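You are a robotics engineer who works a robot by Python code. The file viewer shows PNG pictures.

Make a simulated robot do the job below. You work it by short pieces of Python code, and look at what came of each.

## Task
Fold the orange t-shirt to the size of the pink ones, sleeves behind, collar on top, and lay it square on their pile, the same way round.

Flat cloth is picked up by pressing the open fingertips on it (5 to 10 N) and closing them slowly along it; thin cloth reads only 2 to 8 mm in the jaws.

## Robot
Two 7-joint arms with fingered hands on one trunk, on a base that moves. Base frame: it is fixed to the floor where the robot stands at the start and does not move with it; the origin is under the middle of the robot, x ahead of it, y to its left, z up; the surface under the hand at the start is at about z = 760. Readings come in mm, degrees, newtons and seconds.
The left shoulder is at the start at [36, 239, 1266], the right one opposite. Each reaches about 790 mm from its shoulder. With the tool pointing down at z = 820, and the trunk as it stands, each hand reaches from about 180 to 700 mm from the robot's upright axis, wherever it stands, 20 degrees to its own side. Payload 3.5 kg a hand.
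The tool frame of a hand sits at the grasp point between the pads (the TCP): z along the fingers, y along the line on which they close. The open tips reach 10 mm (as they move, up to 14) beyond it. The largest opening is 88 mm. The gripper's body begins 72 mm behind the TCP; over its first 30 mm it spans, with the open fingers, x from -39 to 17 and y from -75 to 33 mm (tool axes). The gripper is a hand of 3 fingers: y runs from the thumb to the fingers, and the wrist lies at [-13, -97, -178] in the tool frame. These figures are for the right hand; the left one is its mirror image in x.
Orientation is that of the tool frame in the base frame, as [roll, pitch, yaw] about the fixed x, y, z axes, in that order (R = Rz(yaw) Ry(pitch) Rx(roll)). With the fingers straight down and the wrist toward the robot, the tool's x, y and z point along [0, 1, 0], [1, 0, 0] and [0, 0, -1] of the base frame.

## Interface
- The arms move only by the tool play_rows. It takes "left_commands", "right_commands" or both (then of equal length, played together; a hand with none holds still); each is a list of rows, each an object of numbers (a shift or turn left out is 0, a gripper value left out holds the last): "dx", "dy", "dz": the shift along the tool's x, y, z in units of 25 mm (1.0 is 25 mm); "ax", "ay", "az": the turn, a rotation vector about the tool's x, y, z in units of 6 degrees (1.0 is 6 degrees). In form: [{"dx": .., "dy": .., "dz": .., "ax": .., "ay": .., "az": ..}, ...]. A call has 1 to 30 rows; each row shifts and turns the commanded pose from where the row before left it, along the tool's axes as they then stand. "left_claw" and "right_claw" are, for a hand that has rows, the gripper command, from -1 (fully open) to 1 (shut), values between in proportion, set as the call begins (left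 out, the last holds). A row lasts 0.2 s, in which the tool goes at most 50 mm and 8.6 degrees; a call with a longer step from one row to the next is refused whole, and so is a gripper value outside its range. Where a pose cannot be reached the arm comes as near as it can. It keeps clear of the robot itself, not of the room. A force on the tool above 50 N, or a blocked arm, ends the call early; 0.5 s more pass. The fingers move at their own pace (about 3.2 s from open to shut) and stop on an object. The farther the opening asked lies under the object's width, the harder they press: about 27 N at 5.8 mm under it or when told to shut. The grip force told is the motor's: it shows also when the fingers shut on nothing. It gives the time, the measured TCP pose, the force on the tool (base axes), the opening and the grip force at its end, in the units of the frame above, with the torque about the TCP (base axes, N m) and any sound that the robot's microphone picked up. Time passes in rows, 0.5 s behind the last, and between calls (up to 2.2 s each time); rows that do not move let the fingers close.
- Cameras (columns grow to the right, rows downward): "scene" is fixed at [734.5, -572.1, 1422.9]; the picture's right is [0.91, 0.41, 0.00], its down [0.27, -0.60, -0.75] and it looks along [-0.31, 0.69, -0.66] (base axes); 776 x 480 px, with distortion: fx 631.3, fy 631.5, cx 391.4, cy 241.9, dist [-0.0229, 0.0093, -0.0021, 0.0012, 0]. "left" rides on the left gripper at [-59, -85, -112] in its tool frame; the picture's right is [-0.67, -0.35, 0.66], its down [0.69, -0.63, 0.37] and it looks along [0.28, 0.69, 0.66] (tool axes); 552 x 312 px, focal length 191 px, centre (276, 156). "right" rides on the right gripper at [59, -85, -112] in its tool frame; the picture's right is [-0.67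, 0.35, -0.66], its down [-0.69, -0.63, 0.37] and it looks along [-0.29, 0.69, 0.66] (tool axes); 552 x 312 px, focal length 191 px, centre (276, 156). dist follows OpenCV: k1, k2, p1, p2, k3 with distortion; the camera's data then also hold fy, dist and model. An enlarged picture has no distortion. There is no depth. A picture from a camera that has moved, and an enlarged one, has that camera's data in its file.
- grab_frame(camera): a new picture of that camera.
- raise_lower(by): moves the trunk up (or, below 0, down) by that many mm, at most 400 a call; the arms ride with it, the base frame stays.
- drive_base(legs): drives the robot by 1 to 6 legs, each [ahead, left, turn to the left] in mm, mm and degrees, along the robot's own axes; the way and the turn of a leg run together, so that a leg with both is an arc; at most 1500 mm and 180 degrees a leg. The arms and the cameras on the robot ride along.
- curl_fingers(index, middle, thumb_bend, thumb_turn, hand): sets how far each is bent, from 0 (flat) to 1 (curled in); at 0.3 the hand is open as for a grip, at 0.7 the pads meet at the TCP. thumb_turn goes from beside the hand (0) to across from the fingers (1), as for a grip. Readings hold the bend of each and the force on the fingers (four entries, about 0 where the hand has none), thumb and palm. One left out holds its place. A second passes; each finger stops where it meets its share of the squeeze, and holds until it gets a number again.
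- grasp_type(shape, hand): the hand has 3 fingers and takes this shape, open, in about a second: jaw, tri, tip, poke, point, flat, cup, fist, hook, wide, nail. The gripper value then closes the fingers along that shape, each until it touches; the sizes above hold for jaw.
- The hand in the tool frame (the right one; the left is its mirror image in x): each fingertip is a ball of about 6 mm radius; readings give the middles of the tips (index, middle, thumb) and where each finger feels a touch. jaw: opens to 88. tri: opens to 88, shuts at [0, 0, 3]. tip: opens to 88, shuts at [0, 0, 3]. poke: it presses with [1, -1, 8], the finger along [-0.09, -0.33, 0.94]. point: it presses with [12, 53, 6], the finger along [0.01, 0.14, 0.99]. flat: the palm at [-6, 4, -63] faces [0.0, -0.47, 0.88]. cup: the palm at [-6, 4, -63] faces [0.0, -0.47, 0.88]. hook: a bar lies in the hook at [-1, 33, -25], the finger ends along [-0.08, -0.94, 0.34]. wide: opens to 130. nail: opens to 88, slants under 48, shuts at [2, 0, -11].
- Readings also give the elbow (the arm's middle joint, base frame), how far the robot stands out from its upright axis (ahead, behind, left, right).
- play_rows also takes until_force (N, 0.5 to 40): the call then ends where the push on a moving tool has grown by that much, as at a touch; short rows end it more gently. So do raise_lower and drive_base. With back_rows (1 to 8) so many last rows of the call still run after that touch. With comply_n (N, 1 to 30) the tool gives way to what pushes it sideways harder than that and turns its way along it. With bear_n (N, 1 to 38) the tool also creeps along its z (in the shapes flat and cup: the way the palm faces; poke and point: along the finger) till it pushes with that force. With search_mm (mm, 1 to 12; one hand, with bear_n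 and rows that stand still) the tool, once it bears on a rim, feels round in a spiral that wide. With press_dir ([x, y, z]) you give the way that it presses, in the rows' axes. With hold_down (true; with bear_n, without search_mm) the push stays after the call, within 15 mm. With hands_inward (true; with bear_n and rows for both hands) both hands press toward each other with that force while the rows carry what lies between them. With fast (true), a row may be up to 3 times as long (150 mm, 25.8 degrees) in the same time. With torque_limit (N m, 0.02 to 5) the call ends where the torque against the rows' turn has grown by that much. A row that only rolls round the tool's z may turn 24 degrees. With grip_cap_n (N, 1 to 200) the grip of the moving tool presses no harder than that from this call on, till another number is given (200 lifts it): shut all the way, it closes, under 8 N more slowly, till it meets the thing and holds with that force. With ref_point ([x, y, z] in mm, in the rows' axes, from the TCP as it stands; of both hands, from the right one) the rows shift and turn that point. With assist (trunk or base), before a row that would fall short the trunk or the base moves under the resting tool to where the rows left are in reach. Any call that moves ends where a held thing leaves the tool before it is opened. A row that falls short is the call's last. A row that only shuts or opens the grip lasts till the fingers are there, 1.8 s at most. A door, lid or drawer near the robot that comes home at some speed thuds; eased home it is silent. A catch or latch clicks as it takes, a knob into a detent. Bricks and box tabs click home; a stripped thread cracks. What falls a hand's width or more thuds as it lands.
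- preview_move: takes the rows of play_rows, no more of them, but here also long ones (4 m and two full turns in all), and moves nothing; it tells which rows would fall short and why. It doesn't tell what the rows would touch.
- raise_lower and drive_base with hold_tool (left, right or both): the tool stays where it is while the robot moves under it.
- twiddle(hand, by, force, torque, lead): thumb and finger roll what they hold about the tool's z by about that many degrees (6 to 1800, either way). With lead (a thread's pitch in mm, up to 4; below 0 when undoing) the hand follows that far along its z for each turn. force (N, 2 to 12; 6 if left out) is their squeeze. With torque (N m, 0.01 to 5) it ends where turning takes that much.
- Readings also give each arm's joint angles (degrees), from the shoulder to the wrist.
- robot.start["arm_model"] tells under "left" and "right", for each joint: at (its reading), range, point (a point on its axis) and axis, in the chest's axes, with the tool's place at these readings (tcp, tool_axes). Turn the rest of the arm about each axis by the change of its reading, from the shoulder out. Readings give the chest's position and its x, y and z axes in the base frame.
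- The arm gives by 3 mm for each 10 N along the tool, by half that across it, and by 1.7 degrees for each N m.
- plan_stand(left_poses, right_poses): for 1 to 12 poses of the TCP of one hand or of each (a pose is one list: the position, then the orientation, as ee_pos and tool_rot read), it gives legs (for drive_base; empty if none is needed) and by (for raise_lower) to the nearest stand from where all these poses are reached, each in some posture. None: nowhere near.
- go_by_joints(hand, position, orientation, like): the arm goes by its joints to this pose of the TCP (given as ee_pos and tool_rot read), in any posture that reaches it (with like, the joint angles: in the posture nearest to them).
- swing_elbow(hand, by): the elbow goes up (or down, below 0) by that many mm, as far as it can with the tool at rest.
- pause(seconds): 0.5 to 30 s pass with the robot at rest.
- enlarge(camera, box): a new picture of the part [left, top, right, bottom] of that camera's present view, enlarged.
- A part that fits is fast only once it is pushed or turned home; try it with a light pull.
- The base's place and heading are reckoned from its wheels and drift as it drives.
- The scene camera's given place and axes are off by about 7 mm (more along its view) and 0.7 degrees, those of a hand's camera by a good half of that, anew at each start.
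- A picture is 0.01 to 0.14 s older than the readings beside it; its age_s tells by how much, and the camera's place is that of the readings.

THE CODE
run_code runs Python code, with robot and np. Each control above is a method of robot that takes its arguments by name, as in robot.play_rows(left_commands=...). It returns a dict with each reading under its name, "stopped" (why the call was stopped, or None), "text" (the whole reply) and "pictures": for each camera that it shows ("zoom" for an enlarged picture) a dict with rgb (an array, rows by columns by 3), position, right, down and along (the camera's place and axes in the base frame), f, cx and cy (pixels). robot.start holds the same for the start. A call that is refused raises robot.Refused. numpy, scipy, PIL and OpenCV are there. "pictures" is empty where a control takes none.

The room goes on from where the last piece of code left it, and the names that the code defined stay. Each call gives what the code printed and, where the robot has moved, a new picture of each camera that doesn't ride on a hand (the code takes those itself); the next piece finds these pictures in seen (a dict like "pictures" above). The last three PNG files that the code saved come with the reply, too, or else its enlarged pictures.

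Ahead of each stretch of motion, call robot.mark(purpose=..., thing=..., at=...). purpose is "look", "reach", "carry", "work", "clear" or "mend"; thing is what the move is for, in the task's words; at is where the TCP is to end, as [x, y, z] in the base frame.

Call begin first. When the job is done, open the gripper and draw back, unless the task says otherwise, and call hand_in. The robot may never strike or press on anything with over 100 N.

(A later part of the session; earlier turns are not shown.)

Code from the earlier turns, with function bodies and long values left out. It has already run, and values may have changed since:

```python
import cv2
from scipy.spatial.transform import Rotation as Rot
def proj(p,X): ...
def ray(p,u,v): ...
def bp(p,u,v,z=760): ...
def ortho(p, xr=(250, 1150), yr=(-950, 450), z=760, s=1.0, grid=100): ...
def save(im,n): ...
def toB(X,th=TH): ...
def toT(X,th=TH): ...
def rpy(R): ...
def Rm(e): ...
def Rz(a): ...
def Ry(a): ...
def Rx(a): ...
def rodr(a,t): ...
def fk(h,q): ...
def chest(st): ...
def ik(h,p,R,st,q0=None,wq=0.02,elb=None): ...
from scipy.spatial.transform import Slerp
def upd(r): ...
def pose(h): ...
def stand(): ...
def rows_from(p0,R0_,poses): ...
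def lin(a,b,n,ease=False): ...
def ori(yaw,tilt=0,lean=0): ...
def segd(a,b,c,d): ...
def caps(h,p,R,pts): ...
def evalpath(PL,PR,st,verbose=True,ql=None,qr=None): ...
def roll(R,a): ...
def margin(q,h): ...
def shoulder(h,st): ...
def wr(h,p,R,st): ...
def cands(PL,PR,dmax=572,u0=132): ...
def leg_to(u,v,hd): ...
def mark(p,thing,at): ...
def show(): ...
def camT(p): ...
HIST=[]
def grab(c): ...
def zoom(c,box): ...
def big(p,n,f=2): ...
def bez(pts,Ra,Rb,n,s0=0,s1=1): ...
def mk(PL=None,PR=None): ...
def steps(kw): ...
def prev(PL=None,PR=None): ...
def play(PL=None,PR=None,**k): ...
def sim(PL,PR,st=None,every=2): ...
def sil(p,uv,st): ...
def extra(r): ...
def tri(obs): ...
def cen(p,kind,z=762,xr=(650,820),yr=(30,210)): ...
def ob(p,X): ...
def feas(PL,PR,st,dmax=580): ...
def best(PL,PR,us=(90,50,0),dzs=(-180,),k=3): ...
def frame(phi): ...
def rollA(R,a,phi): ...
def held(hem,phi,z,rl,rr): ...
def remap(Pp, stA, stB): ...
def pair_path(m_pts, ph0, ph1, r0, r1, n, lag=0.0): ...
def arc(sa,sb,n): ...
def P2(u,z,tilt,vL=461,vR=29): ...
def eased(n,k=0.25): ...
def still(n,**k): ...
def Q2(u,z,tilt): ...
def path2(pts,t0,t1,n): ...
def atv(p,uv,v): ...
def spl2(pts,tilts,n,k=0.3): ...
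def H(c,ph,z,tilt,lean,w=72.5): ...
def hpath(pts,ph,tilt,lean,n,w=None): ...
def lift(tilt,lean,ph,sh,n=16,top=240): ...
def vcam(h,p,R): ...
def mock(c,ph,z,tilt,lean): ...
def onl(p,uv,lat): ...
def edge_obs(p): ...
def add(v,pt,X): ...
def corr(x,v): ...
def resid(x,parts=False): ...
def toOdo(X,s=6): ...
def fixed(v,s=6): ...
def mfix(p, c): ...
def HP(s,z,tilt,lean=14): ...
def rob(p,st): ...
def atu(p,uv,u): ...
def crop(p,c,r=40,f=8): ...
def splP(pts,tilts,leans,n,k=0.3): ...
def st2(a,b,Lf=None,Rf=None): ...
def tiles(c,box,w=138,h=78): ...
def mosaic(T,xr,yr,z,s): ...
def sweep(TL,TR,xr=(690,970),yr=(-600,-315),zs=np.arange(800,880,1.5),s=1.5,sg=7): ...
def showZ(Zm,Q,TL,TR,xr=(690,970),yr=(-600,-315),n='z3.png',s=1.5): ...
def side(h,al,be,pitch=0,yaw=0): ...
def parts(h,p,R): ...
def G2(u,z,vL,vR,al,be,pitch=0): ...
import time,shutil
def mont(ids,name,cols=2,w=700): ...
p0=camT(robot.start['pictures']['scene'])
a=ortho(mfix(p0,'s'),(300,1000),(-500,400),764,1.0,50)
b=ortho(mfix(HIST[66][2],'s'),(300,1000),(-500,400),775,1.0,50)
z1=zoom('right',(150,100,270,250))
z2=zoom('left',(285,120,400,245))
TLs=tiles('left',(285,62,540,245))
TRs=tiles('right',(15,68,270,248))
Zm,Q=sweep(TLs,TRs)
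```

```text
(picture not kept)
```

```python
import scipy.sparse as sp, copy
from scipy.spatial import cKDTree
def build():
    top=lambda x:np.interp(abs(x),[0,25,55,110,155,180],[240,243,255,239,223,210])
    cols=np.linspace(-180,180,19); low=np.linspace(-229,65,16); nu=9
    P=[];idx={}
    for i,x in enumerate(cols):
        ys=np.r_[low,65+(top(x)-65)*np.arange(1,nu+1)/nu]
        for j,y in enumerate(ys): idx[i,j]=len(P);P.append([x,y])
    for sg,i0 in((1,18),(-1,0)):
        for k in range(1,5):
            for j in range(15,25):
                t=(j-15)/nu; a=np.array(P[idx[i0,j]]); b=np.array([sg*(220+59*t),46+101*t])
                idx[i0+sg*k,j]=len(P);P.append(list(a+(b-a)*k/4))
    P=np.array(P); F=[];E=set();Dg=set()
    for (i,j),a in idx.items():
        if all(k in idx for k in((i+1,j),(i,j+1),(i+1,j+1))):
            b,c,d=idx[i+1,j],idx[i+1,j+1],idx[i,j+1]
            F+=[[a,b,c],[a,c,d]] if (i+j)%2 else [[a,b,d],[b,c,d]]
            for e in((a,b),(b,c),(c,d),(d,a)):E.add(tuple(sorted(e)))
            Dg.add((a,c));Dg.add((b,d))
    F=np.array(F);n=len(P); cr=lambda a,b:a[...,0]*b[...,1]-a[...,1]*b[...,0]
    A=abs(cr(P[F[:,1]]-P[F[:,0]],P[F[:,2]]-P[F[:,0]]))/2; ar=np.bincount(F.ravel(),np.repeat(A/3,3),n)
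    ed={}
    for f,t in enumerate(F):
        for k in range(3): ed.setdefault(tuple(sorted((t[k],t[(k+1)%3]))),[]).append((t[(k+2)%3],f))
    rows=[];
    cot=lambda a,b:a@b/abs(cr(a,b))
    Km=sp.lil_matrix((len(ed),n))
    for r,((a,b),o) in enumerate(ed.items()):
        if len(o)<2: continue
        c,d=o[0][0],o[1][0]; e0=P[b]-P[a]
        c1,c2,c3,c4=cot(e0,P[c]-P[a]),cot(e0,P[d]-P[a]),cot(-e0,P[c]-P[b]),cot(-e0,P[d]-P[b]); w=np.sqrt(1/(A[o[0][1]]+A[o[1][1]]))
        for v,k in zip((a,b,c,d),(c3+c4,c1+c2,-c1-c3,-c2-c4)): Km[r,v]=w*k
    Km=Km.tocsr(); Ed=np.array(list(E)+list(Dg)); isd=np.r_[np.zeros(len(E)),np.ones(len(Dg))]
    G_=sp.csr_matrix((np.r_[-np.ones(len(Ed)),np.ones(len(Ed))],(np.r_[np.arange(len(Ed)),np.arange(len(Ed))],np.r_[Ed[:,0],Ed[:,1]])),shape=(len(Ed),n))
    return dict(P=P,F=F,ar=ar,Q=(Km.T@Km).tocsr(),G=G_,GT=G_.T.tocsr(),L=np.linalg.norm(G_@P,axis=1),isd=isd,n=n,idx=idx)
CM=build(); print(CM['n'],len(CM['F']))
def closest(X,vi,T):
    a=X[T[:,0]];e1=X[T[:,1]]-a;e2=X[T[:,2]]-a;d=X[vi]-a
    dt=lambda p,q:np.einsum('ij,ij->i',p,q)
    A,B,C,D,E=dt(e1,e1),dt(e1,e2),dt(e2,e2),dt(e1,d),dt(e2,d); det=A*C-B*B+1e-9
    s=(C*D-B*E)/det;t=(A*E-B*D)/det; w=np.stack([1-s-t,s,t],1); nr=np.cross(e1,e2); nr/=np.sqrt(dt(nr,nr))[:,None]+1e-9
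    return w,nr,dt(d,nr)
class Cloth:
    def __init__(s,X,Lg=15,mu=0.6,mut=0.4,mup=0.6,shear=0.15,pile=None):
        s.X=X.copy();s.V=np.zeros_like(X);s.Lg=Lg;s.mu=mu;s.mut=mut;s.mup=mup;s.shear=shear;s.pile=pile;s.h=4.5;s.dt=0.001
        s.key=np.zeros(0,np.int64);s.sg=np.zeros(0);s.ts=np.zeros((0,3));s.tg=np.zeros_like(X);s.att=[];s.t=0;s.balls=[];s.tb={}
    def pairs(s):
        X=s.X;F=CM['F'];C=X[F].mean(1); m=cKDTree(X).sparse_distance_matrix(cKDTree(C),19,output_type='ndarray'); vi=m['i'];fi=m['j']
        k=np.linalg.norm(CM['P'][vi]-CM['P'][F[fi]].mean(1),axis=1)>27; vi,fi=vi[k],fi[k]
        w,nr,d=closest(X,vi,F[fi]); k=(w.min(1)>-0.3)&(abs(d)<s.h+4); vi,fi,d=vi[k],fi[k],d[k]
        key=vi.astype(np.int64)*10000+fi;o=np.argsort(key);key,vi,fi,d=key[o],vi[o],fi[o],d[o]
        sg=np.sign(d);ts=np.zeros((len(key),3))
        if len(s.key):
            j=np.clip(np.searchsorted(s.key,key),0,len(s.key)-1);k=s.key[j]==key; ts[k]=s.ts[j[k]]; kk=k&s.act[j]; sg[kk]=s.sg[j[kk]]
        s.key,s.vi,s.T,s.sg,s.ts=key,vi,F[fi],sg,ts; s.act=np.zeros(len(key),bool)
    def geom(s):
        w,nr,d=closest(s.X,s.vi,s.T); wt=np.clip((w.min(1)+0.12)/0.24,0,1); s.act=(wt>0)&(d*s.sg<s.h+1)&(d*s.sg>-s.h); s.sg=np.where(s.act,s.sg,np.sign(d))
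        k=np.nonzero(s.act)[0]; s.ts[~s.act]=0; m=len(k); s.k=k; s.N=nr[k]*s.sg[k,None]; s.wt=wt[k]
        s.J=sp.csr_matrix((np.c_[np.ones(m),-w[k]].ravel(),np.c_[s.vi[k],s.T[k]].ravel(),np.arange(m+1)*4),shape=(m,CM['n'])); s.JT=s.J.T
    def run(s,T,path=None):
        g=9810.;dt=s.dt;n=int(round(T/dt));m0=380.;ks=3.0e5*np.where(CM['isd']>0,s.shear,1); Qb=CM['Q']*(g*s.Lg**3/m0); wg=g*CM['ar']/m0; kc=4e4
        dot=lambda p,q:np.einsum('ij,ij->i',p,q)
        for it in range(n):
            X,V=s.X,s.V
            if it%12==0: s.pairs()
            if it%3==0: s.geom()
            e=CM['G']@X;l=np.sqrt(dot(e,e));u=e/l[:,None]; f=ks*((l-CM['L'])+1.2e-4*dot(CM['G']@V,u))
            A=-(CM['GT']@(u*f[:,None]))-Qb@(X+0.004*V)-3*V; A[:,2]-=wg
            if len(s.k):
                d=dot(s.J@X,s.N);vr=s.J@V;vn=dot(vr,s.N); fn=np.maximum(kc*(s.h-d)-40*vn,0)*(d<s.h)*s.wt
                vt=vr-vn[:,None]*s.N; ts=s.ts[s.k]+vt*dt; ts-=dot(ts,s.N)[:,None]*s.N; ft=kc*ts+30*vt; sc=np.minimum(1,s.mu*fn/(np.sqrt(dot(ft,ft))*s.wt+1e-6)); s.ts[s.k]=ts*sc[:,None]
                A+=s.JT@(fn[:,None]*s.N-ft*(sc*s.wt)[:,None])
            d=X[:,2].copy();N=np.zeros_like(X);N[:,2]=1;mu=np.full(len(d),s.mut)
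            if s.pile is not None:
                c,hs,r=s.pile; q=X-c; qq=np.maximum(abs(q)-(hs-r),0)*np.sign(q); ln=np.sqrt(dot(qq,qq))+1e-9; k=ln-r<d; d[k]=(ln-r)[k];N[k]=qq[k]/ln[k,None];mu[k]=s.mup
            vn=dot(V,N);fn=np.maximum(1e5*(s.h/2-d)-100*vn,0)*(d<s.h/2);vt=V-vn[:,None]*N;ts=s.tg+vt*dt;ft=1e5*ts+80*vt;sc=np.minimum(1,mu*fn/(np.sqrt(dot(ft,ft))+1e-6));s.tg=ts*sc[:,None]
            A+=fn[:,None]*N-ft*sc[:,None]
            V+=A*dt
            if path is not None:
                if it%10==0: tg=path(min(1,(it+10)/n)); s.av=[(ids,((p+loc@R.T)-X[ids])/(10*dt)) for (ids,loc),(p,R) in zip(s.att,tg)]
                for ids,v in s.av: V[ids]=v
            X+=V*dt
        s.t+=T
        return s
def draw(c,views=('top','end','side'),sc=1.1,ctr=(0,110,70)):
    X=c.X-np.array(ctr);F=CM['F'];Pm=CM['P'][F].mean(1);ims=[]
    col=np.where((abs(Pm[:,0])>180)[:,None],np.where((Pm[:,0]>0)[:,None],[60,200,60],[60,140,255]),np.where((Pm[:,1]>0)[:,None],np.where((abs(Pm[:,0])>100)[:,None],[255,200,60],[240,120,40]),[200,90,200])).astype(float)
    nr=np.cross(X[F[:,1]]-X[F[:,0]],X[F[:,2]]-X[F[:,0]]);nr/=np.linalg.norm(nr,axis=1)[:,None]
    for v in views:
        M={'top':np.eye(3),'flaps':np.eye(3),'end':np.array([[-1,0,0],[0,-.26,.97],[0,.97,.26]]),'side':np.array([[0,1,0],[-.2,0,.98],[.98,0,.2]])}[v]
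        Y=X@M.T;W=int(320*sc);im=np.full((W,W,3),40,np.uint8);px=np.c_[W/2+Y[:,0]*sc,W/2-Y[:,1]*sc]
        for f in np.argsort(Y[F,2].mean(1)):
            if v=='flaps' and Pm[f,1]>0 and abs(Pm[f,0])<110: continue
            cv2.fillConvexPoly(im,(px[F[f]]*16).astype(np.int32),(col[f]*(0.35+0.65*abs(nr[f]@(M[2]*0.9+M[0]*0.4)))).tolist(),cv2.LINE_AA,4)
        if v in('top','flaps'): cv2.rectangle(im,(int(W/2-94*sc),int(W/2-111*sc)),(int(W/2+94*sc),int(W/2+111*sc)),(255,255,255),1)
        ims.append(im)
    return np.hstack(ims)
def foldmap(s,s0,r,gap):   # teardrop-free U fold; returns (position, depth)
    a=s-(s0-np.pi*r/2); th=np.clip(a/r,0,np.pi); ex=np.maximum(a-np.pi*r,0)
    return np.minimum(a,0)+(s0-np.pi*r/2)+r*np.sin(th)-ex, r*(1-np.cos(th))
P=CM['P']; X0=np.zeros((CM['n'],3)); X0[:,1]=P[:,1]
for sg,r in((1,12),(-1,15.5)):
    k=P[:,0]*sg>=0; p,dp=foldmap(abs(P[k,0]),102+ (r-12)*0.3,r,0); X0[k,0]=sg*p; X0[k,2]=35-dp
t0=time.time(); c0=Cloth(X0).run(0.8); print(time.time()-t0, c0.X.min(0),c0.X.max(0),abs(c0.V).max())
save(draw(c0,('top','flaps','end'),ctr=(0,110,20)),'s.png')
```

```text
555 1008
0.5253517627716064 [ -99.9 -229.3    1.5] [101.9 252.8  20.2] 6.824672365626673
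at 152 s; pictures: s.png
```

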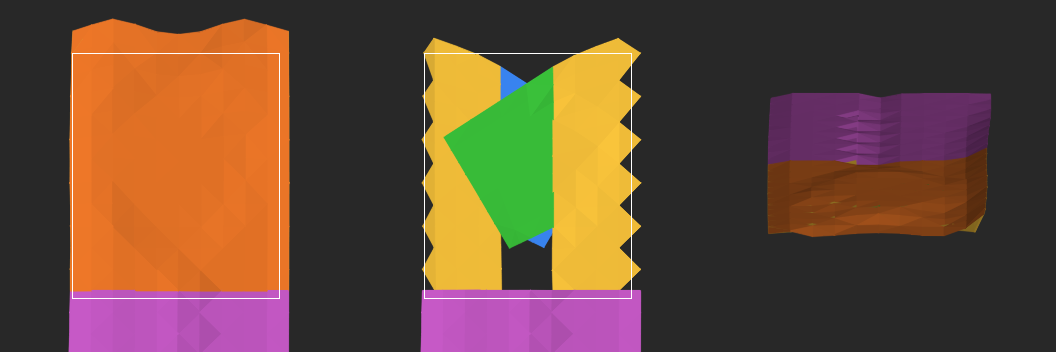

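```python
PILE=(np.array([0,111.,0]),np.array([94,111.,58]),10.)
def widths(c):
    X=c.X;P=CM['P'];o=[]
    for lo,hi in((0,60),(100,160),(170,260)):
        k=(P[:,1]>0)&(X[:,1]>lo)&(X[:,1]<hi); o.append('%d/%d'%(X[k,0].min()-2,X[k,0].max()+2) if k.any() else '-')
    k=P[:,1]<-60
    return 'collar w '+' '.join(o)+' hem %d/%d'%(X[k,0].min()-2,X[k,0].max()+2)+' y %d..%d top %d'%(X[:,1].min(),X[:,1].max(),X[:,2].max()-58)
def near(c,pt,sel,n=1):
    k=np.nonzero(sel)[0]; return k[np.argsort(np.linalg.norm(c.X[k,:len(pt)]-pt,axis=1))[:n]]
ss=lambda t:t*t*(3-2*t)
def make(Lg=19,mu=0.6,mut=0.35,mup=0.6,shear=0.15,xp=72,hold=2.0,show=None):
    c=Cloth(X0*[0.97,1,1],Lg,mu,mut,mup,shear).run(0.8); P=CM['P']; I=np.eye(3); g=[]
    for sx in(1,-1):
        for sy in(1,-1):
            ids=np.r_[near(c,[sx*xp,sy*28-3],abs(P[:,0])<95),near(c,[sx*xp,sy*28-3],(P[:,0]*sx>110)&(abs(P[:,0])<=180))]; g.append((ids,sx,sy))
    # squeeze each layer pair to the pinch
    c.att=[];S=[];Eo=[]
    for ids,sx,sy in g:
        for m,i in enumerate(ids):
            c.att.append((np.array([i]),np.zeros((1,3))));S.append(c.X[i].copy());Eo.append(np.array([c.X[i,0],sy*(7-4.6*m),10.]))
    S=np.array(S);Eo=np.array(Eo)
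    c.run(0.8,lambda t:[(a+(b-a)*ss(t),I) for a,b in zip(S,Eo)])
    c.run(1.5,lambda t:[(b+[0,0,330*ss(t)],I) for b in Eo]); Eo=Eo+[0,0,330]
    c.run(hold,lambda t:[(b+[0,6*np.sin(t*hold*5)*np.sin(np.pi*t),0],I) for b in Eo])
    if show is not None: show.append(draw(c,('end','side'),ctr=(0,0,220)))
    sh=np.array([0,222,-25.]); c.X+=sh;Eo=Eo+sh; c.pile=PILE; cen=Eo.mean(0); loc=Eo-cen
    def path(t):
        t=ss(t); p=np.array([cen[0],cen[1]+(17-cen[1])*(t**1.5),cen[2]+(76-cen[2])*(1-(1-t)**1.6)]); R=Rot.from_euler('x',50*t,degrees=True).as_matrix()
        return [(p+R@l,I) for l in loc]
    c.run(2.5,path); c.att=[]; c.run(0.8); return c
ims=[];t0=time.time();CS={}
for mu in(0.4,0.8):
    sh=[];c=make(mu=mu,show=sh);CS[mu]=c;print(mu,widths(c),time.time()-t0); ims.append(np.hstack(sh+[draw(c,('top','flaps','end'))]))
save(np.vstack(ims),'s.png')
```

```text
0.4 collar w -101/104 -116/125 -131/133 hem -118/99 y -9..237 top 37 5.277459144592285
0.8 collar w -105/98 -128/114 -144/132 hem -120/120 y -6..246 top 31 10.668955087661743
at 152 s; pictures: s.png
```

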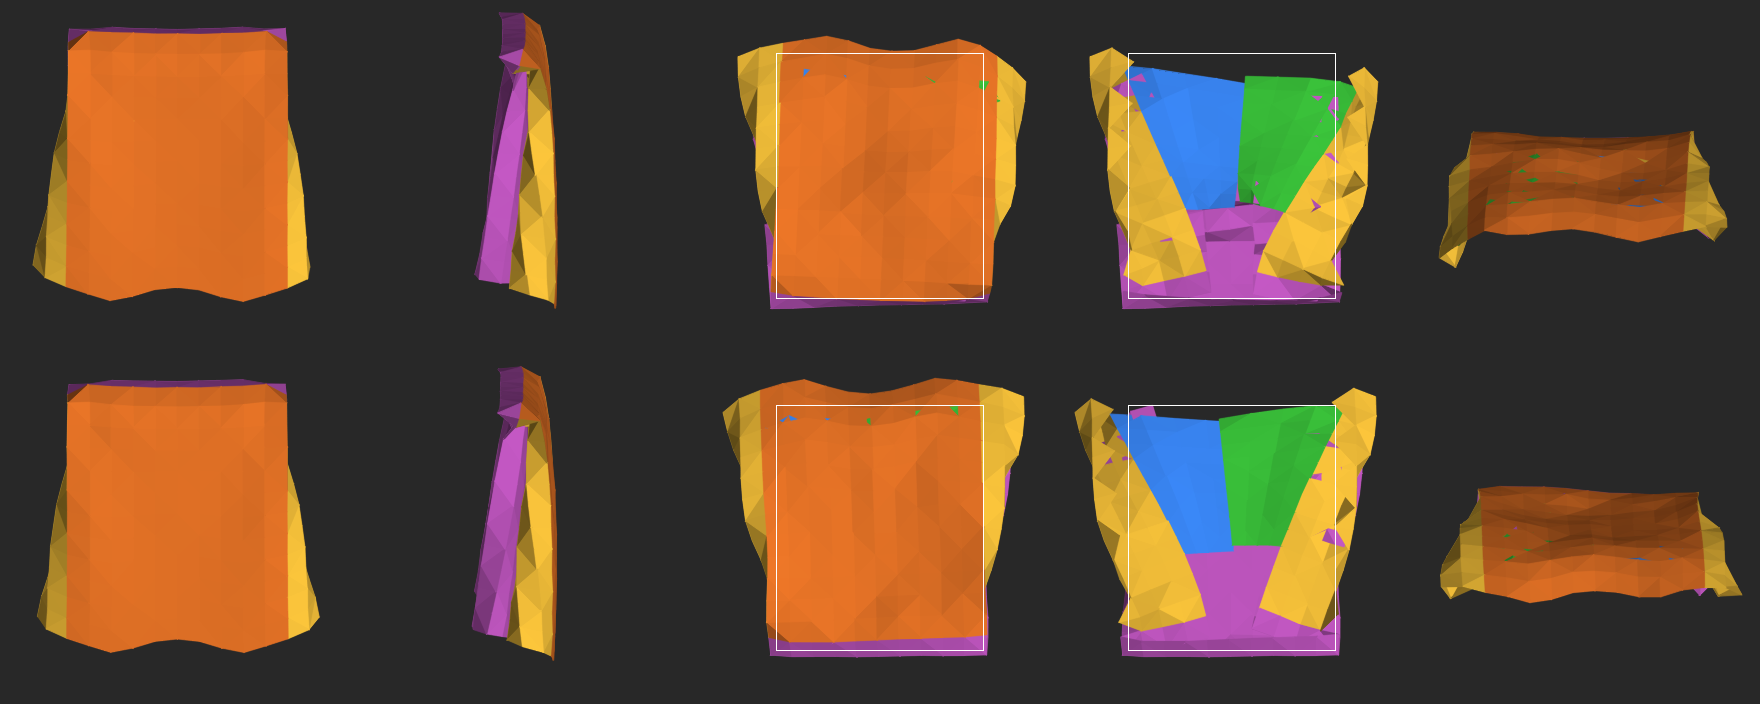

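```python
EDG=np.array(sorted({tuple(sorted((t[k],t[(k+1)%3]))) for t in CM['F'] for k in range(3)}))
def crossings(c):
    X=c.X;F=CM['F'];m=cKDTree(X[EDG].mean(1)).sparse_distance_matrix(cKDTree(X[F].mean(1)),28,output_type='ndarray');e,f=EDG[m['i']],F[m['j']]
    k=~(e[:,:,None]==f[:,None,:]).any((1,2));e,f=e[k],f[k]; w0,_,d0=closest(X,e[:,0],f);w1,_,d1=closest(X,e[:,1],f);k=d0*d1<0;t=(d0/(d0-d1+1e-12))[:,None];w=w0*(1-t)+w1*t
    return int((k&(w.min(1)>0)).sum())
print([crossings(c) for c in CS.values()])
t0=time.time();CS={};ims=[]
for key in[(22,0.4,0.5),(22,0.7,0.5),(26,0.5,0.5),(19,0.5,0.6),(26,0.8,0.3),(22,0.3,0.3)]:
    c=make(Lg=key[0],mu=key[1],shear=key[2],mup=key[1],mut=0.3,xp=62);CS[key]=c;print(key,widths(c),crossings(c),round(time.time()-t0)); ims.append(draw(c,('flaps','end'),sc=0.9))
save(np.vstack([np.hstack(ims[:3]),np.hstack(ims[3:])]),'s.png')
```

```text
[39, 42]
(22, 0.4, 0.5) collar w -102/98 -109/108 -120/119 hem -103/100 y -3..244 top 38 64 6
(22, 0.7, 0.5) collar w -106/98 -112/101 -115/108 hem -102/101 y -22..229 top 27 70 12
(26, 0.5, 0.5) collar w -101/101 -111/106 -122/117 hem -103/101 y -4..245 top 38 30 18
(19, 0.5, 0.6) collar w -100/101 -110/101 -119/102 hem -102/101 y -6..241 top 39 109 24
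(26, 0.8, 0.3) collar w -98/101 -103/101 -111/101 hem -102/110 y -1..248 top 56 53 29
(22, 0.3, 0.3) collar w -115/95 -127/106 -130/115 hem -102/102 y -37..216 top 25 54 35
at 152 s; pictures: s.png
```

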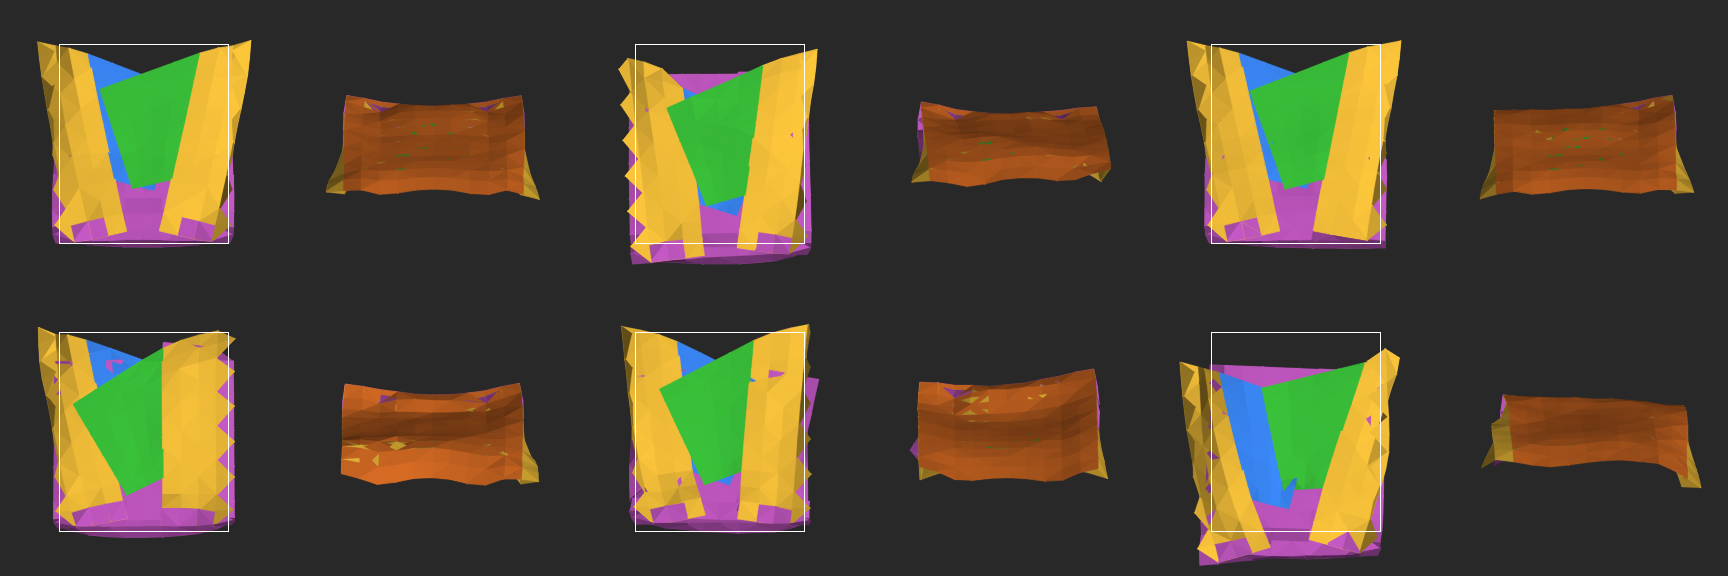

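```python
def make(Lg=19,mu=0.6,mut=0.35,mup=0.6,shear=0.15,xp=72,hold=1.5,y0=-3):
    c=Cloth(X0*[0.97,1,1],Lg,mu,mut,mup,shear).run(0.8); P=CM['P']; I=np.eye(3); g=[]
    row=abs(P[:,1]-y0)<10
    for sx in(1,-1): g.append(np.r_[near(c,[sx*xp,y0],row&(abs(P[:,0])<95)),near(c,[sx*xp,y0],row&(P[:,0]*sx>110))])
    S=[c.X[i].mean(0) for i in g]; c.att=[(i,(c.X[i]-s_)*[1,1,0]+np.array([[0,0,4],[0,0,-4]])) for i,s_ in zip(g,S)]
    c.run(2,lambda t:[(b+[0,0,330*ss(t)],I) for b in S]); S=np.array(S)+[0,0,330]
    c.run(hold,lambda t:[(b+[0,6*np.sin(t*hold*5)*np.sin(np.pi*t),0],I) for b in S])
    sh=np.array([0,215,-35.]); c.X+=sh;S=S+sh; c.pile=PILE; cen=S.mean(0); loc=S-cen
    def path(t):
        t=ss(t); p=np.array([cen[0],cen[1]+(4-cen[1])*(t**1.5),cen[2]+(76-cen[2])*(1-(1-t)**1.6)]); R=Rot.from_euler('x',85*t,degrees=True).as_matrix()
        return [(p+l,R) for l in loc]
    c.run(2.5,path); c.att=[]; c.run(0.8); return c
t0=time.time();CS={};ims=[]
for key in[(22,0.4,0.5),(22,0.7,0.4),(26,0.5,0.4),(19,0.5,0.6),(26,0.9,0.25),(19,0.8,0.3)]:
    c=make(Lg=key[0],mu=key[1],shear=key[2],mup=key[1],mut=0.3,xp=72);CS[key]=c;print(key,widths(c),crossings(c),round(time.time()-t0)); ims.append(draw(c,('flaps','end'),sc=0.9))
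save(np.vstack([np.hstack(ims[:3]),np.hstack(ims[3:])]),'s.png')
```

```text
(22, 0.4, 0.5) collar w -101/99 -128/128 -137/143 hem -158/156 y 10..253 top 39 53 4
(22, 0.7, 0.4) collar w -115/106 -133/128 -143/139 hem -155/162 y -25..245 top 43 7 8
(26, 0.5, 0.4) collar w -106/104 -129/128 -136/137 hem -162/161 y -24..252 top 47 33 12
(19, 0.5, 0.6) collar w -102/102 -116/105 -115/105 hem -103/142 y 6..246 top 41 94 17
(26, 0.9, 0.25) collar w -97/92 -123/114 -138/133 hem -162/164 y -12..270 top 57 24 21
(19, 0.8, 0.3) collar w -99/101 -122/120 -139/132 hem -152/155 y 21..265 top 33 16 25
at 152 s; pictures: s.png
```

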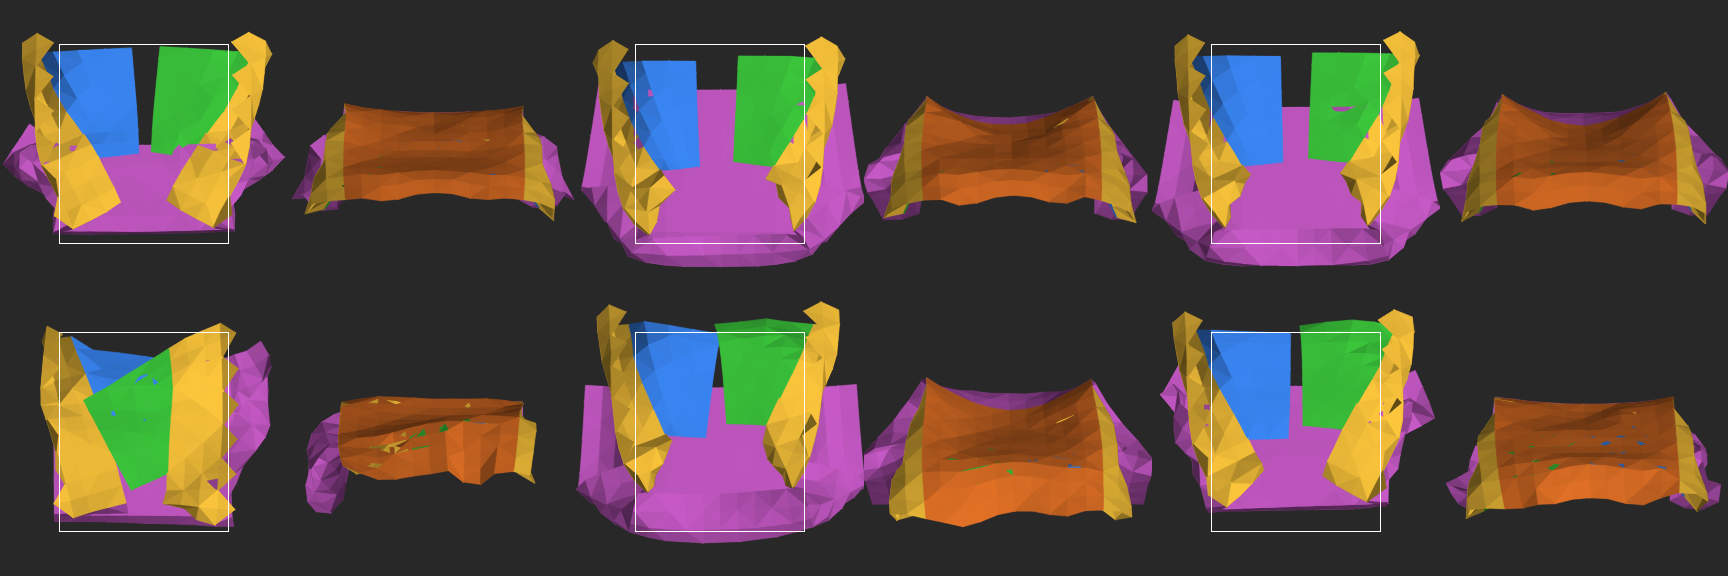

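```python
def make2(Lg=22,mu=0.6,mup=0.6,shear=0.4,phc=(9.5,4.5),phh=(2,0),s0=99):
    P=CM['P'];X=np.zeros((CM['n'],3));R=27.
    for n_,(sg,r) in enumerate(((1,9),(-1,11.5))):
        k=P[:,0]*sg>=0; x=abs(P[k,0]);y=P[k,1]+3; ph=np.radians(np.where(y>0,phc[n_],phh[n_])); ay=abs(y); S0=s0+(r-9)*0.5
        n=(x-S0)*np.cos(ph)-ay*np.sin(ph);t=(x-S0)*np.sin(ph)+ay*np.cos(ph); n2,dp=foldmap(n,0,r,0)
        x2=S0+n2*np.cos(ph)+t*np.sin(ph);y2=-n2*np.sin(ph)+t*np.cos(ph)
        y2=y2*np.clip(ay/25,0,1)**0.5 + dp*0.6*np.clip(ay/25,0,1)**0.5
        th=np.minimum(y2/R,np.pi/2); ex=np.maximum(y2-R*np.pi/2,0); rr=R-dp
        X[k]=np.c_[sg*x2,30-rr*np.cos(th)+ex,58+3+R+np.sign(y)*rr*np.sin(th)]
    X[:,1]-=2
    c=Cloth(X,Lg,mu,0.3,mup,shear,PILE)
    for i in range(12): c.run(0.025); c.V*=0.2
    return c.run(0.7)
t0=time.time();CS={};ims=[]
for key in[(22,0.4,0.4),(22,0.7,0.4),(26,0.5,0.3),(18,0.5,0.3),(26,0.9,0.2),(18,0.9,0.3)]:
    c=make2(Lg=key[0],mu=key[1],shear=key[2],mup=key[1]);CS[key]=c;print(key,widths(c),crossings(c),round(time.time()-t0)); ims.append(draw(c,('flaps','end'),sc=0.9))
save(np.vstack([np.hstack(ims[:3]),np.hstack(ims[3:])]),'s.png')
```

```text
(22, 0.4, 0.4) collar w -101/102 -106/120 -117/120 hem -100/101 y 3..247 top 29 90 1
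(22, 0.7, 0.4) collar w -101/102 -106/120 -118/122 hem -101/101 y 2..247 top 29 97 2
(26, 0.5, 0.3) collar w -101/102 -106/120 -117/124 hem -100/101 y 2..248 top 30 55 2
(18, 0.5, 0.3) collar w -99/104 -103/119 -116/119 hem -100/100 y 2..246 top 37 66 3
(26, 0.9, 0.2) collar w -101/101 -106/120 -117/123 hem -101/101 y 1..247 top 29 60 4
(18, 0.9, 0.3) collar w -99/103 -103/119 -116/120 hem -101/100 y 2..245 top 37 66 5
at 152 s; pictures: s.png
```

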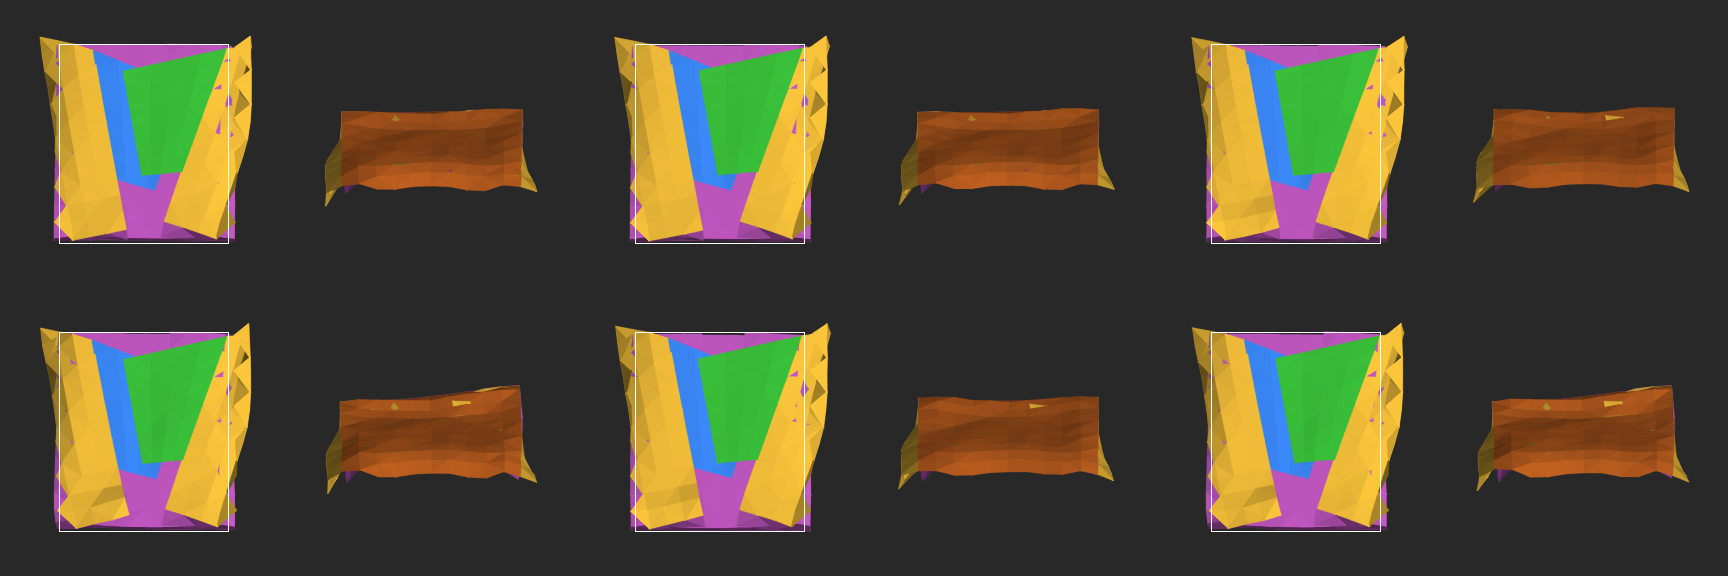

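```python
def crossloc(c):
    X=c.X;F=CM['F'];m=cKDTree(X[EDG].mean(1)).sparse_distance_matrix(cKDTree(X[F].mean(1)),28,output_type='ndarray');e,f=EDG[m['i']],F[m['j']]
    k=~(e[:,:,None]==f[:,None,:]).any((1,2));e,f=e[k],f[k]; w0,_,d0=closest(X,e[:,0],f);w1,_,d1=closest(X,e[:,1],f);k=d0*d1<0;t=(d0/(d0-d1+1e-12))[:,None];w=w0*(1-t)+w1*t
    k&=w.min(1)>0
    from collections import Counter
    return Counter((tuple((CM['P'][a].mean(0)//50*50+25).astype(int).tolist()),tuple((CM['P'][b].mean(0)//50*50+25).astype(int).tolist())) for a,b in zip(e[k],f[k])).most_common(14)
for k in[(22,0.7,0.4),(26,0.5,0.3)]: print(crossloc(CS[k]))
```

```text
[(((-25, -25), (-175, -25)), 15), (((-125, -25), (-75, -25)), 12), (((-175, -25), (-25, -25)), 12), (((-75, -25), (-125, -25)), 9), (((125, -25), (75, -25)), 7), (((75, -25), (125, -25)), 7), (((-75, 25), (-125, 25)), 3), (((-75, -25), (-125, 25)), 3), (((-175, 25), (-25, 25)), 3), (((75, 25), (125, 25)), 3), (((125, 25), (75, 25)), 3), (((-125, 25), (-75, -25)), 2), (((-25, 25), (-125, -25)), 2), (((-175, -25), (-25, 25)), 2)]
[(((-125, -25), (-75, -25)), 8), (((125, -25), (75, -25)), 8), (((-75, -25), (-125, -25)), 7), (((75, -25), (125, -25)), 7), (((-125, 25), (-75, 25)), 4), (((-175, 25), (-25, 25)), 4), (((-75, 25), (-125, 25)), 3), (((125, 25), (75, 25)), 3), (((-75, -75), (-125, -75)), 2), (((75, 25), (125, 25)), 2), (((-125, -75), (-75, -75)), 1), (((-125, -75), (-75, -25)), 1), (((-25, 25), (-125, -25)), 1), (((-25, -25), (-125, -25)), 1)]
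at 152 s; pictures: none, as the robot has not moved
```

```python
n_=CM['n']; PA=np.r_[np.arange(n_),EDG[:,0]];PB=np.r_[np.arange(n_),EDG[:,1]]; PP=(CM['P'][PA]+CM['P'][PB])/2; FC=CM['P'][CM['F']].mean(1)
def closest2(X,pi,T):
    return closest(np.r_[X,(X[EDG[:,0]]+X[EDG[:,1]])/2],pi,T)
def pairs(s):
    X=s.X;F=CM['F'];C=X[F].mean(1); Xp=(X[PA]+X[PB])/2; m=cKDTree(Xp).sparse_distance_matrix(cKDTree(C),17,output_type='ndarray'); vi=m['i'];fi=m['j']
    d=PP[vi]-FC[fi];k=d[:,0]**2+d[:,1]**2>24**2; vi,fi=vi[k],fi[k]
    w,nr,d=closest(Xp,vi,F[fi]); k=(w.min(1)>-0.25)&(abs(d)<s.h+3.5); vi,fi,d=vi[k],fi[k],d[k]
    key=vi.astype(np.int64)*10000+fi;o=np.argsort(key);key,vi,fi,d=key[o],vi[o],fi[o],d[o]
    sg=np.sign(d);ts=np.zeros((len(key),3))
    if len(s.key):
        j=np.clip(np.searchsorted(s.key,key),0,len(s.key)-1);k=s.key[j]==key; ts[k]=s.ts[j[k]]; kk=k&s.act[j]; sg[kk]=s.sg[j[kk]]
    s.key,s.vi,s.T,s.sg,s.ts=key,vi,F[fi],sg,ts; s.act=np.zeros(len(key),bool)
def geom(s):
    w,nr,d=closest((s.X[PA]+s.X[PB])/2,s.vi,s.T); wt=np.clip((w.min(1)+0.12)/0.24,0,1); s.act=(wt>0)&(d*s.sg<s.h+0.7)&(d*s.sg>-s.h); s.sg=np.where(s.act,s.sg,np.sign(d))
    k=np.nonzero(s.act)[0]; s.ts[~s.act]=0; m=len(k); s.k=k; s.N=nr[k]*s.sg[k,None]; s.wt=wt[k]*0.6
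    s.J=sp.csr_matrix((np.c_[np.full((m,2),.5),-w[k]].ravel(),np.c_[PA[s.vi[k]],PB[s.vi[k]],s.T[k]].ravel(),np.arange(m+1)*5),shape=(m,CM['n'])); s.JT=s.J.T
Cloth.pairs=pairs;Cloth.geom=geom
def make2(Lg=22,mu=0.6,mup=0.6,shear=0.4,phc=(9.5,4.5),phh=(2,0),s0=99,ret=1.1):
    P=CM['P'];X=np.zeros((CM['n'],3));R=32.
    for n_,(sg,r) in enumerate(((1,9),(-1,11.5))):
        k=P[:,0]*sg>=0; x=abs(P[k,0]);y=P[k,1]+3.5; ph=np.radians(np.where(y>0,phc[n_],phh[n_])); ay=abs(y); S0=s0+(r-9)*0.5
        n=(x-S0)*np.cos(ph)-ay*np.sin(ph);t=(x-S0)*np.sin(ph)+ay*np.cos(ph); n2,dp=foldmap(n,0,r,0)
        x2=S0+n2*np.cos(ph)+t*np.sin(ph);y2=-n2*np.sin(ph)+t*np.cos(ph)
        rr=R-dp; yc=36-R*np.pi/2+rr*np.pi/2*1.0+ (y2-ay)*np.clip(ay/10,0,1)   # centre of this layer's turn
        yc=30+dp*ret*0+ (y2-ay)-0*rr; th=np.minimum(ay/rr,np.pi/2); ex=np.maximum(ay-rr*np.pi/2,0)
        yc=30+(y2-ay)*np.clip(0.6+ay/100,0,1)-dp*ret
        X[k]=np.c_[sg*x2,yc-rr*np.cos(th)+ex,58+3+R+np.sign(y)*rr*np.sin(th)]
    c=Cloth(X,Lg,mu,0.3,mup,shear,PILE); c.c0=crossings(c)
    for i in range(20): c.run(0.012); c.V*=0.1
    return c.run(0.6)
t0=time.time()
for ret in(0.5,0.9):
    c=make2(ret=ret);print(widths(c),c.c0,crossings(c),round(time.time()-t0),crossloc(c)[:4])
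save(draw(c,('top','flaps','end','side')),'s.png')
```

```text
collar w -101/101 -108/120 -117/120 hem -101/101 y -2..250 top 25 0 51 1 [(((-25, -25), (-175, -25)), 8), (((-125, -25), (-75, -25)), 6), (((-175, -25), (-25, -25)), 6), (((-125, 25), (-75, 25)), 4)]
collar w -101/102 -106/120 -118/120 hem -101/101 y -5..244 top 24 0 0 2 []
at 152 s; pictures: s.png
```

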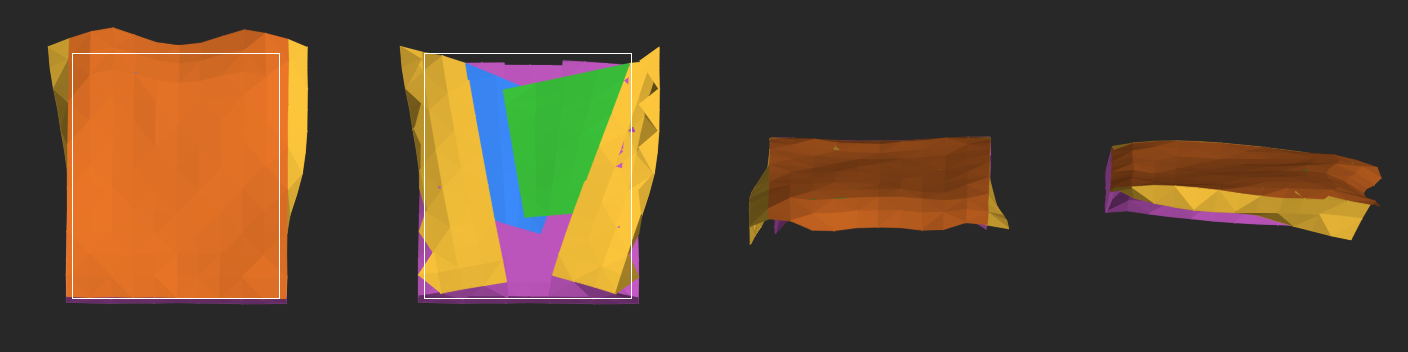

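```python
KEYS=[(22,0.4,0.4),(24,0.7,0.4),(28,0.5,0.3),(18,0.9,0.3)]
CS={k:make2(Lg=k[0],mu=k[1],shear=k[2],mup=k[1],ret=0.95) for k in KEYS}
for k,c in CS.items(): print(k,widths(c),crossings(c))
P=CM['P'];I3=np.eye(3)
def vid(x,y): return int(np.argmin(np.linalg.norm(P-[x,y],axis=1)))
def go(c,A,B,T):
    sl=[Slerp([0,1],Rot.from_matrix([a[1],b[1]])) for a,b in zip(A,B)]
    c.run(T,lambda t:[(a[0]+(b[0]-a[0])*ss(t),s_(ss(t)).as_matrix()) for a,b,s_ in zip(A,B,sl)]); return B
def grip(c,groups):
    S=[(c.X[g].mean(0),I3) for g in groups]; c.att=[(np.array(g),c.X[g]-s_[0]) for g,s_ in zip(groups,S)]; return S
def arc(c,S,th0,th1,T,dr0=0,dr1=0,dx0=0,dx1=0,follow=0.5,hy=12,hz=70):
    def f(t):
        t=ss(t);th=np.radians(th0+(th1-th0)*t);o=[]
        for p,R in S:
            r=np.hypot(p[1]-hy,p[2]-hz)+dr0+(dr1-dr0)*t; a=np.arctan2(p[2]-hz,p[1]-hy)+th
            o.append((np.array([p[0]-np.sign(p[0])*(dx0+(dx1-dx0)*t),hy+r*np.cos(a),hz+r*np.sin(a)]),Rot.from_euler('x',th*follow).as_matrix()@R))
        return o
    c.run(T,f)
def rel(c,T=0.9): c.att=[]; return c.run(T)
def sandwich(c,xs=(60,-60),th=85,hem=True,flap=False,snap=None,dr=12):
    G=[]
    for x in xs:
        a=vid(x,232 if abs(x)>30 else 222); g=[a]
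        if hem: g+=list(near(c,c.X[a,:2],(P[:,1]<0)&(abs(P[:,0])<95)))+(list(near(c,c.X[a,:2],(P[:,1]<0)&(P[:,0]*np.sign(x)>110))) if abs(x)>30 else [])
        if flap: g+=list(near(c,c.X[a,:2],(P[:,1]>0)&(P[:,0]*np.sign(x)>130)))
        G.append(g)
    S=grip(c,G); arc(c,S,0,th,1.5,0,dr,follow=1); arc(c,S,th,th,0.5,dr,dr,follow=1)
    if snap is not None: snap.append(draw(c,('end','side'),sc=0.8,ctr=(0,60,170)))
    arc(c,S,th,0,1.5,dr,0,follow=1); return rel(c)
def trial(fn,keys=KEYS,name='s.png',**kw):
    rows=[];t0=time.time();out={}
    for k in keys:
        sn=[];c=fn(copy.deepcopy(CS[k]),snap=sn,**kw);out[k]=c;print(fn.__name__,kw,k,widths(c),'x',crossings(c),round(time.time()-t0)); rows.append(np.hstack(sn+[draw(c,('top','flaps','end'),sc=0.8)]))
    save(np.vstack(rows),name); return out
o=trial(sandwich,name='s1.png'); o=trial(sandwich,name='s2.png',hem=False); o=trial(sandwich,name='s3.png',xs=(0,))
```

```text
(22, 0.4, 0.4) collar w -101/102 -106/120 -117/120 hem -101/101 y -5..244 top 24 2
(24, 0.7, 0.4) collar w -101/102 -106/120 -118/121 hem -101/101 y -5..243 top 25 0
(28, 0.5, 0.3) collar w -99/108 -98/129 -100/133 hem -101/101 y -7..246 top 33 33
(18, 0.9, 0.3) collar w -101/102 -106/120 -119/124 hem -101/100 y -6..243 top 24 43
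sandwich {} (22, 0.4, 0.4) collar w -103/101 -111/118 -117/129 hem -101/103 y 30..258 top 29 x 37 4
sandwich {} (24, 0.7, 0.4) collar w -102/102 -111/119 -117/129 hem -101/102 y 29..260 top 38 x 11 8
sandwich {} (28, 0.5, 0.3) collar w -94/110 -89/125 -81/138 hem -98/106 y 32..270 top 35 x 69 12
sandwich {} (18, 0.9, 0.3) collar w -103/101 -105/119 -118/123 hem -103/100 y 21..260 top 32 x 38 16
sandwich {'hem': False} (22, 0.4, 0.4) collar w -101/102 -117/113 -119/123 hem -100/100 y -5..246 top 26 x 0 4
sandwich {'hem': False} (24, 0.7, 0.4) collar w -102/102 -119/121 -132/130 hem -101/101 y -5..244 top 26 x 0 8
sandwich {'hem': False} (28, 0.5, 0.3) collar w -96/117 -84/136 -84/144 hem -101/100 y -12..253 top 30 x 21 12
sandwich {'hem': False} (18, 0.9, 0.3) collar w -102/107 -105/120 -113/119 hem -99/99 y -6..247 top 34 x 36 16
sandwich {'xs': (0,)} (22, 0.4, 0.4) collar w -106/98 -112/110 -126/110 hem -99/90 y -3..245 top 31 x 49 5
sandwich {'xs': (0,)} (24, 0.7, 0.4) collar w -99/94 -89/79 -81/74 hem -68/68 y -3..254 top 84 x 24 9
sandwich {'xs': (0,)} (28, 0.5, 0.3) collar w -92/122 -67/147 -57/155 hem -76/99 y -7..248 top 44 x 43 13
sandwich {'xs': (0,)} (18, 0.9, 0.3) collar w -87/91 -76/76 -79/67 hem -68/49 y -7..252 top 66 x 61 18
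at 152 s; pictures: s1.png, s2.png, s3.png
```

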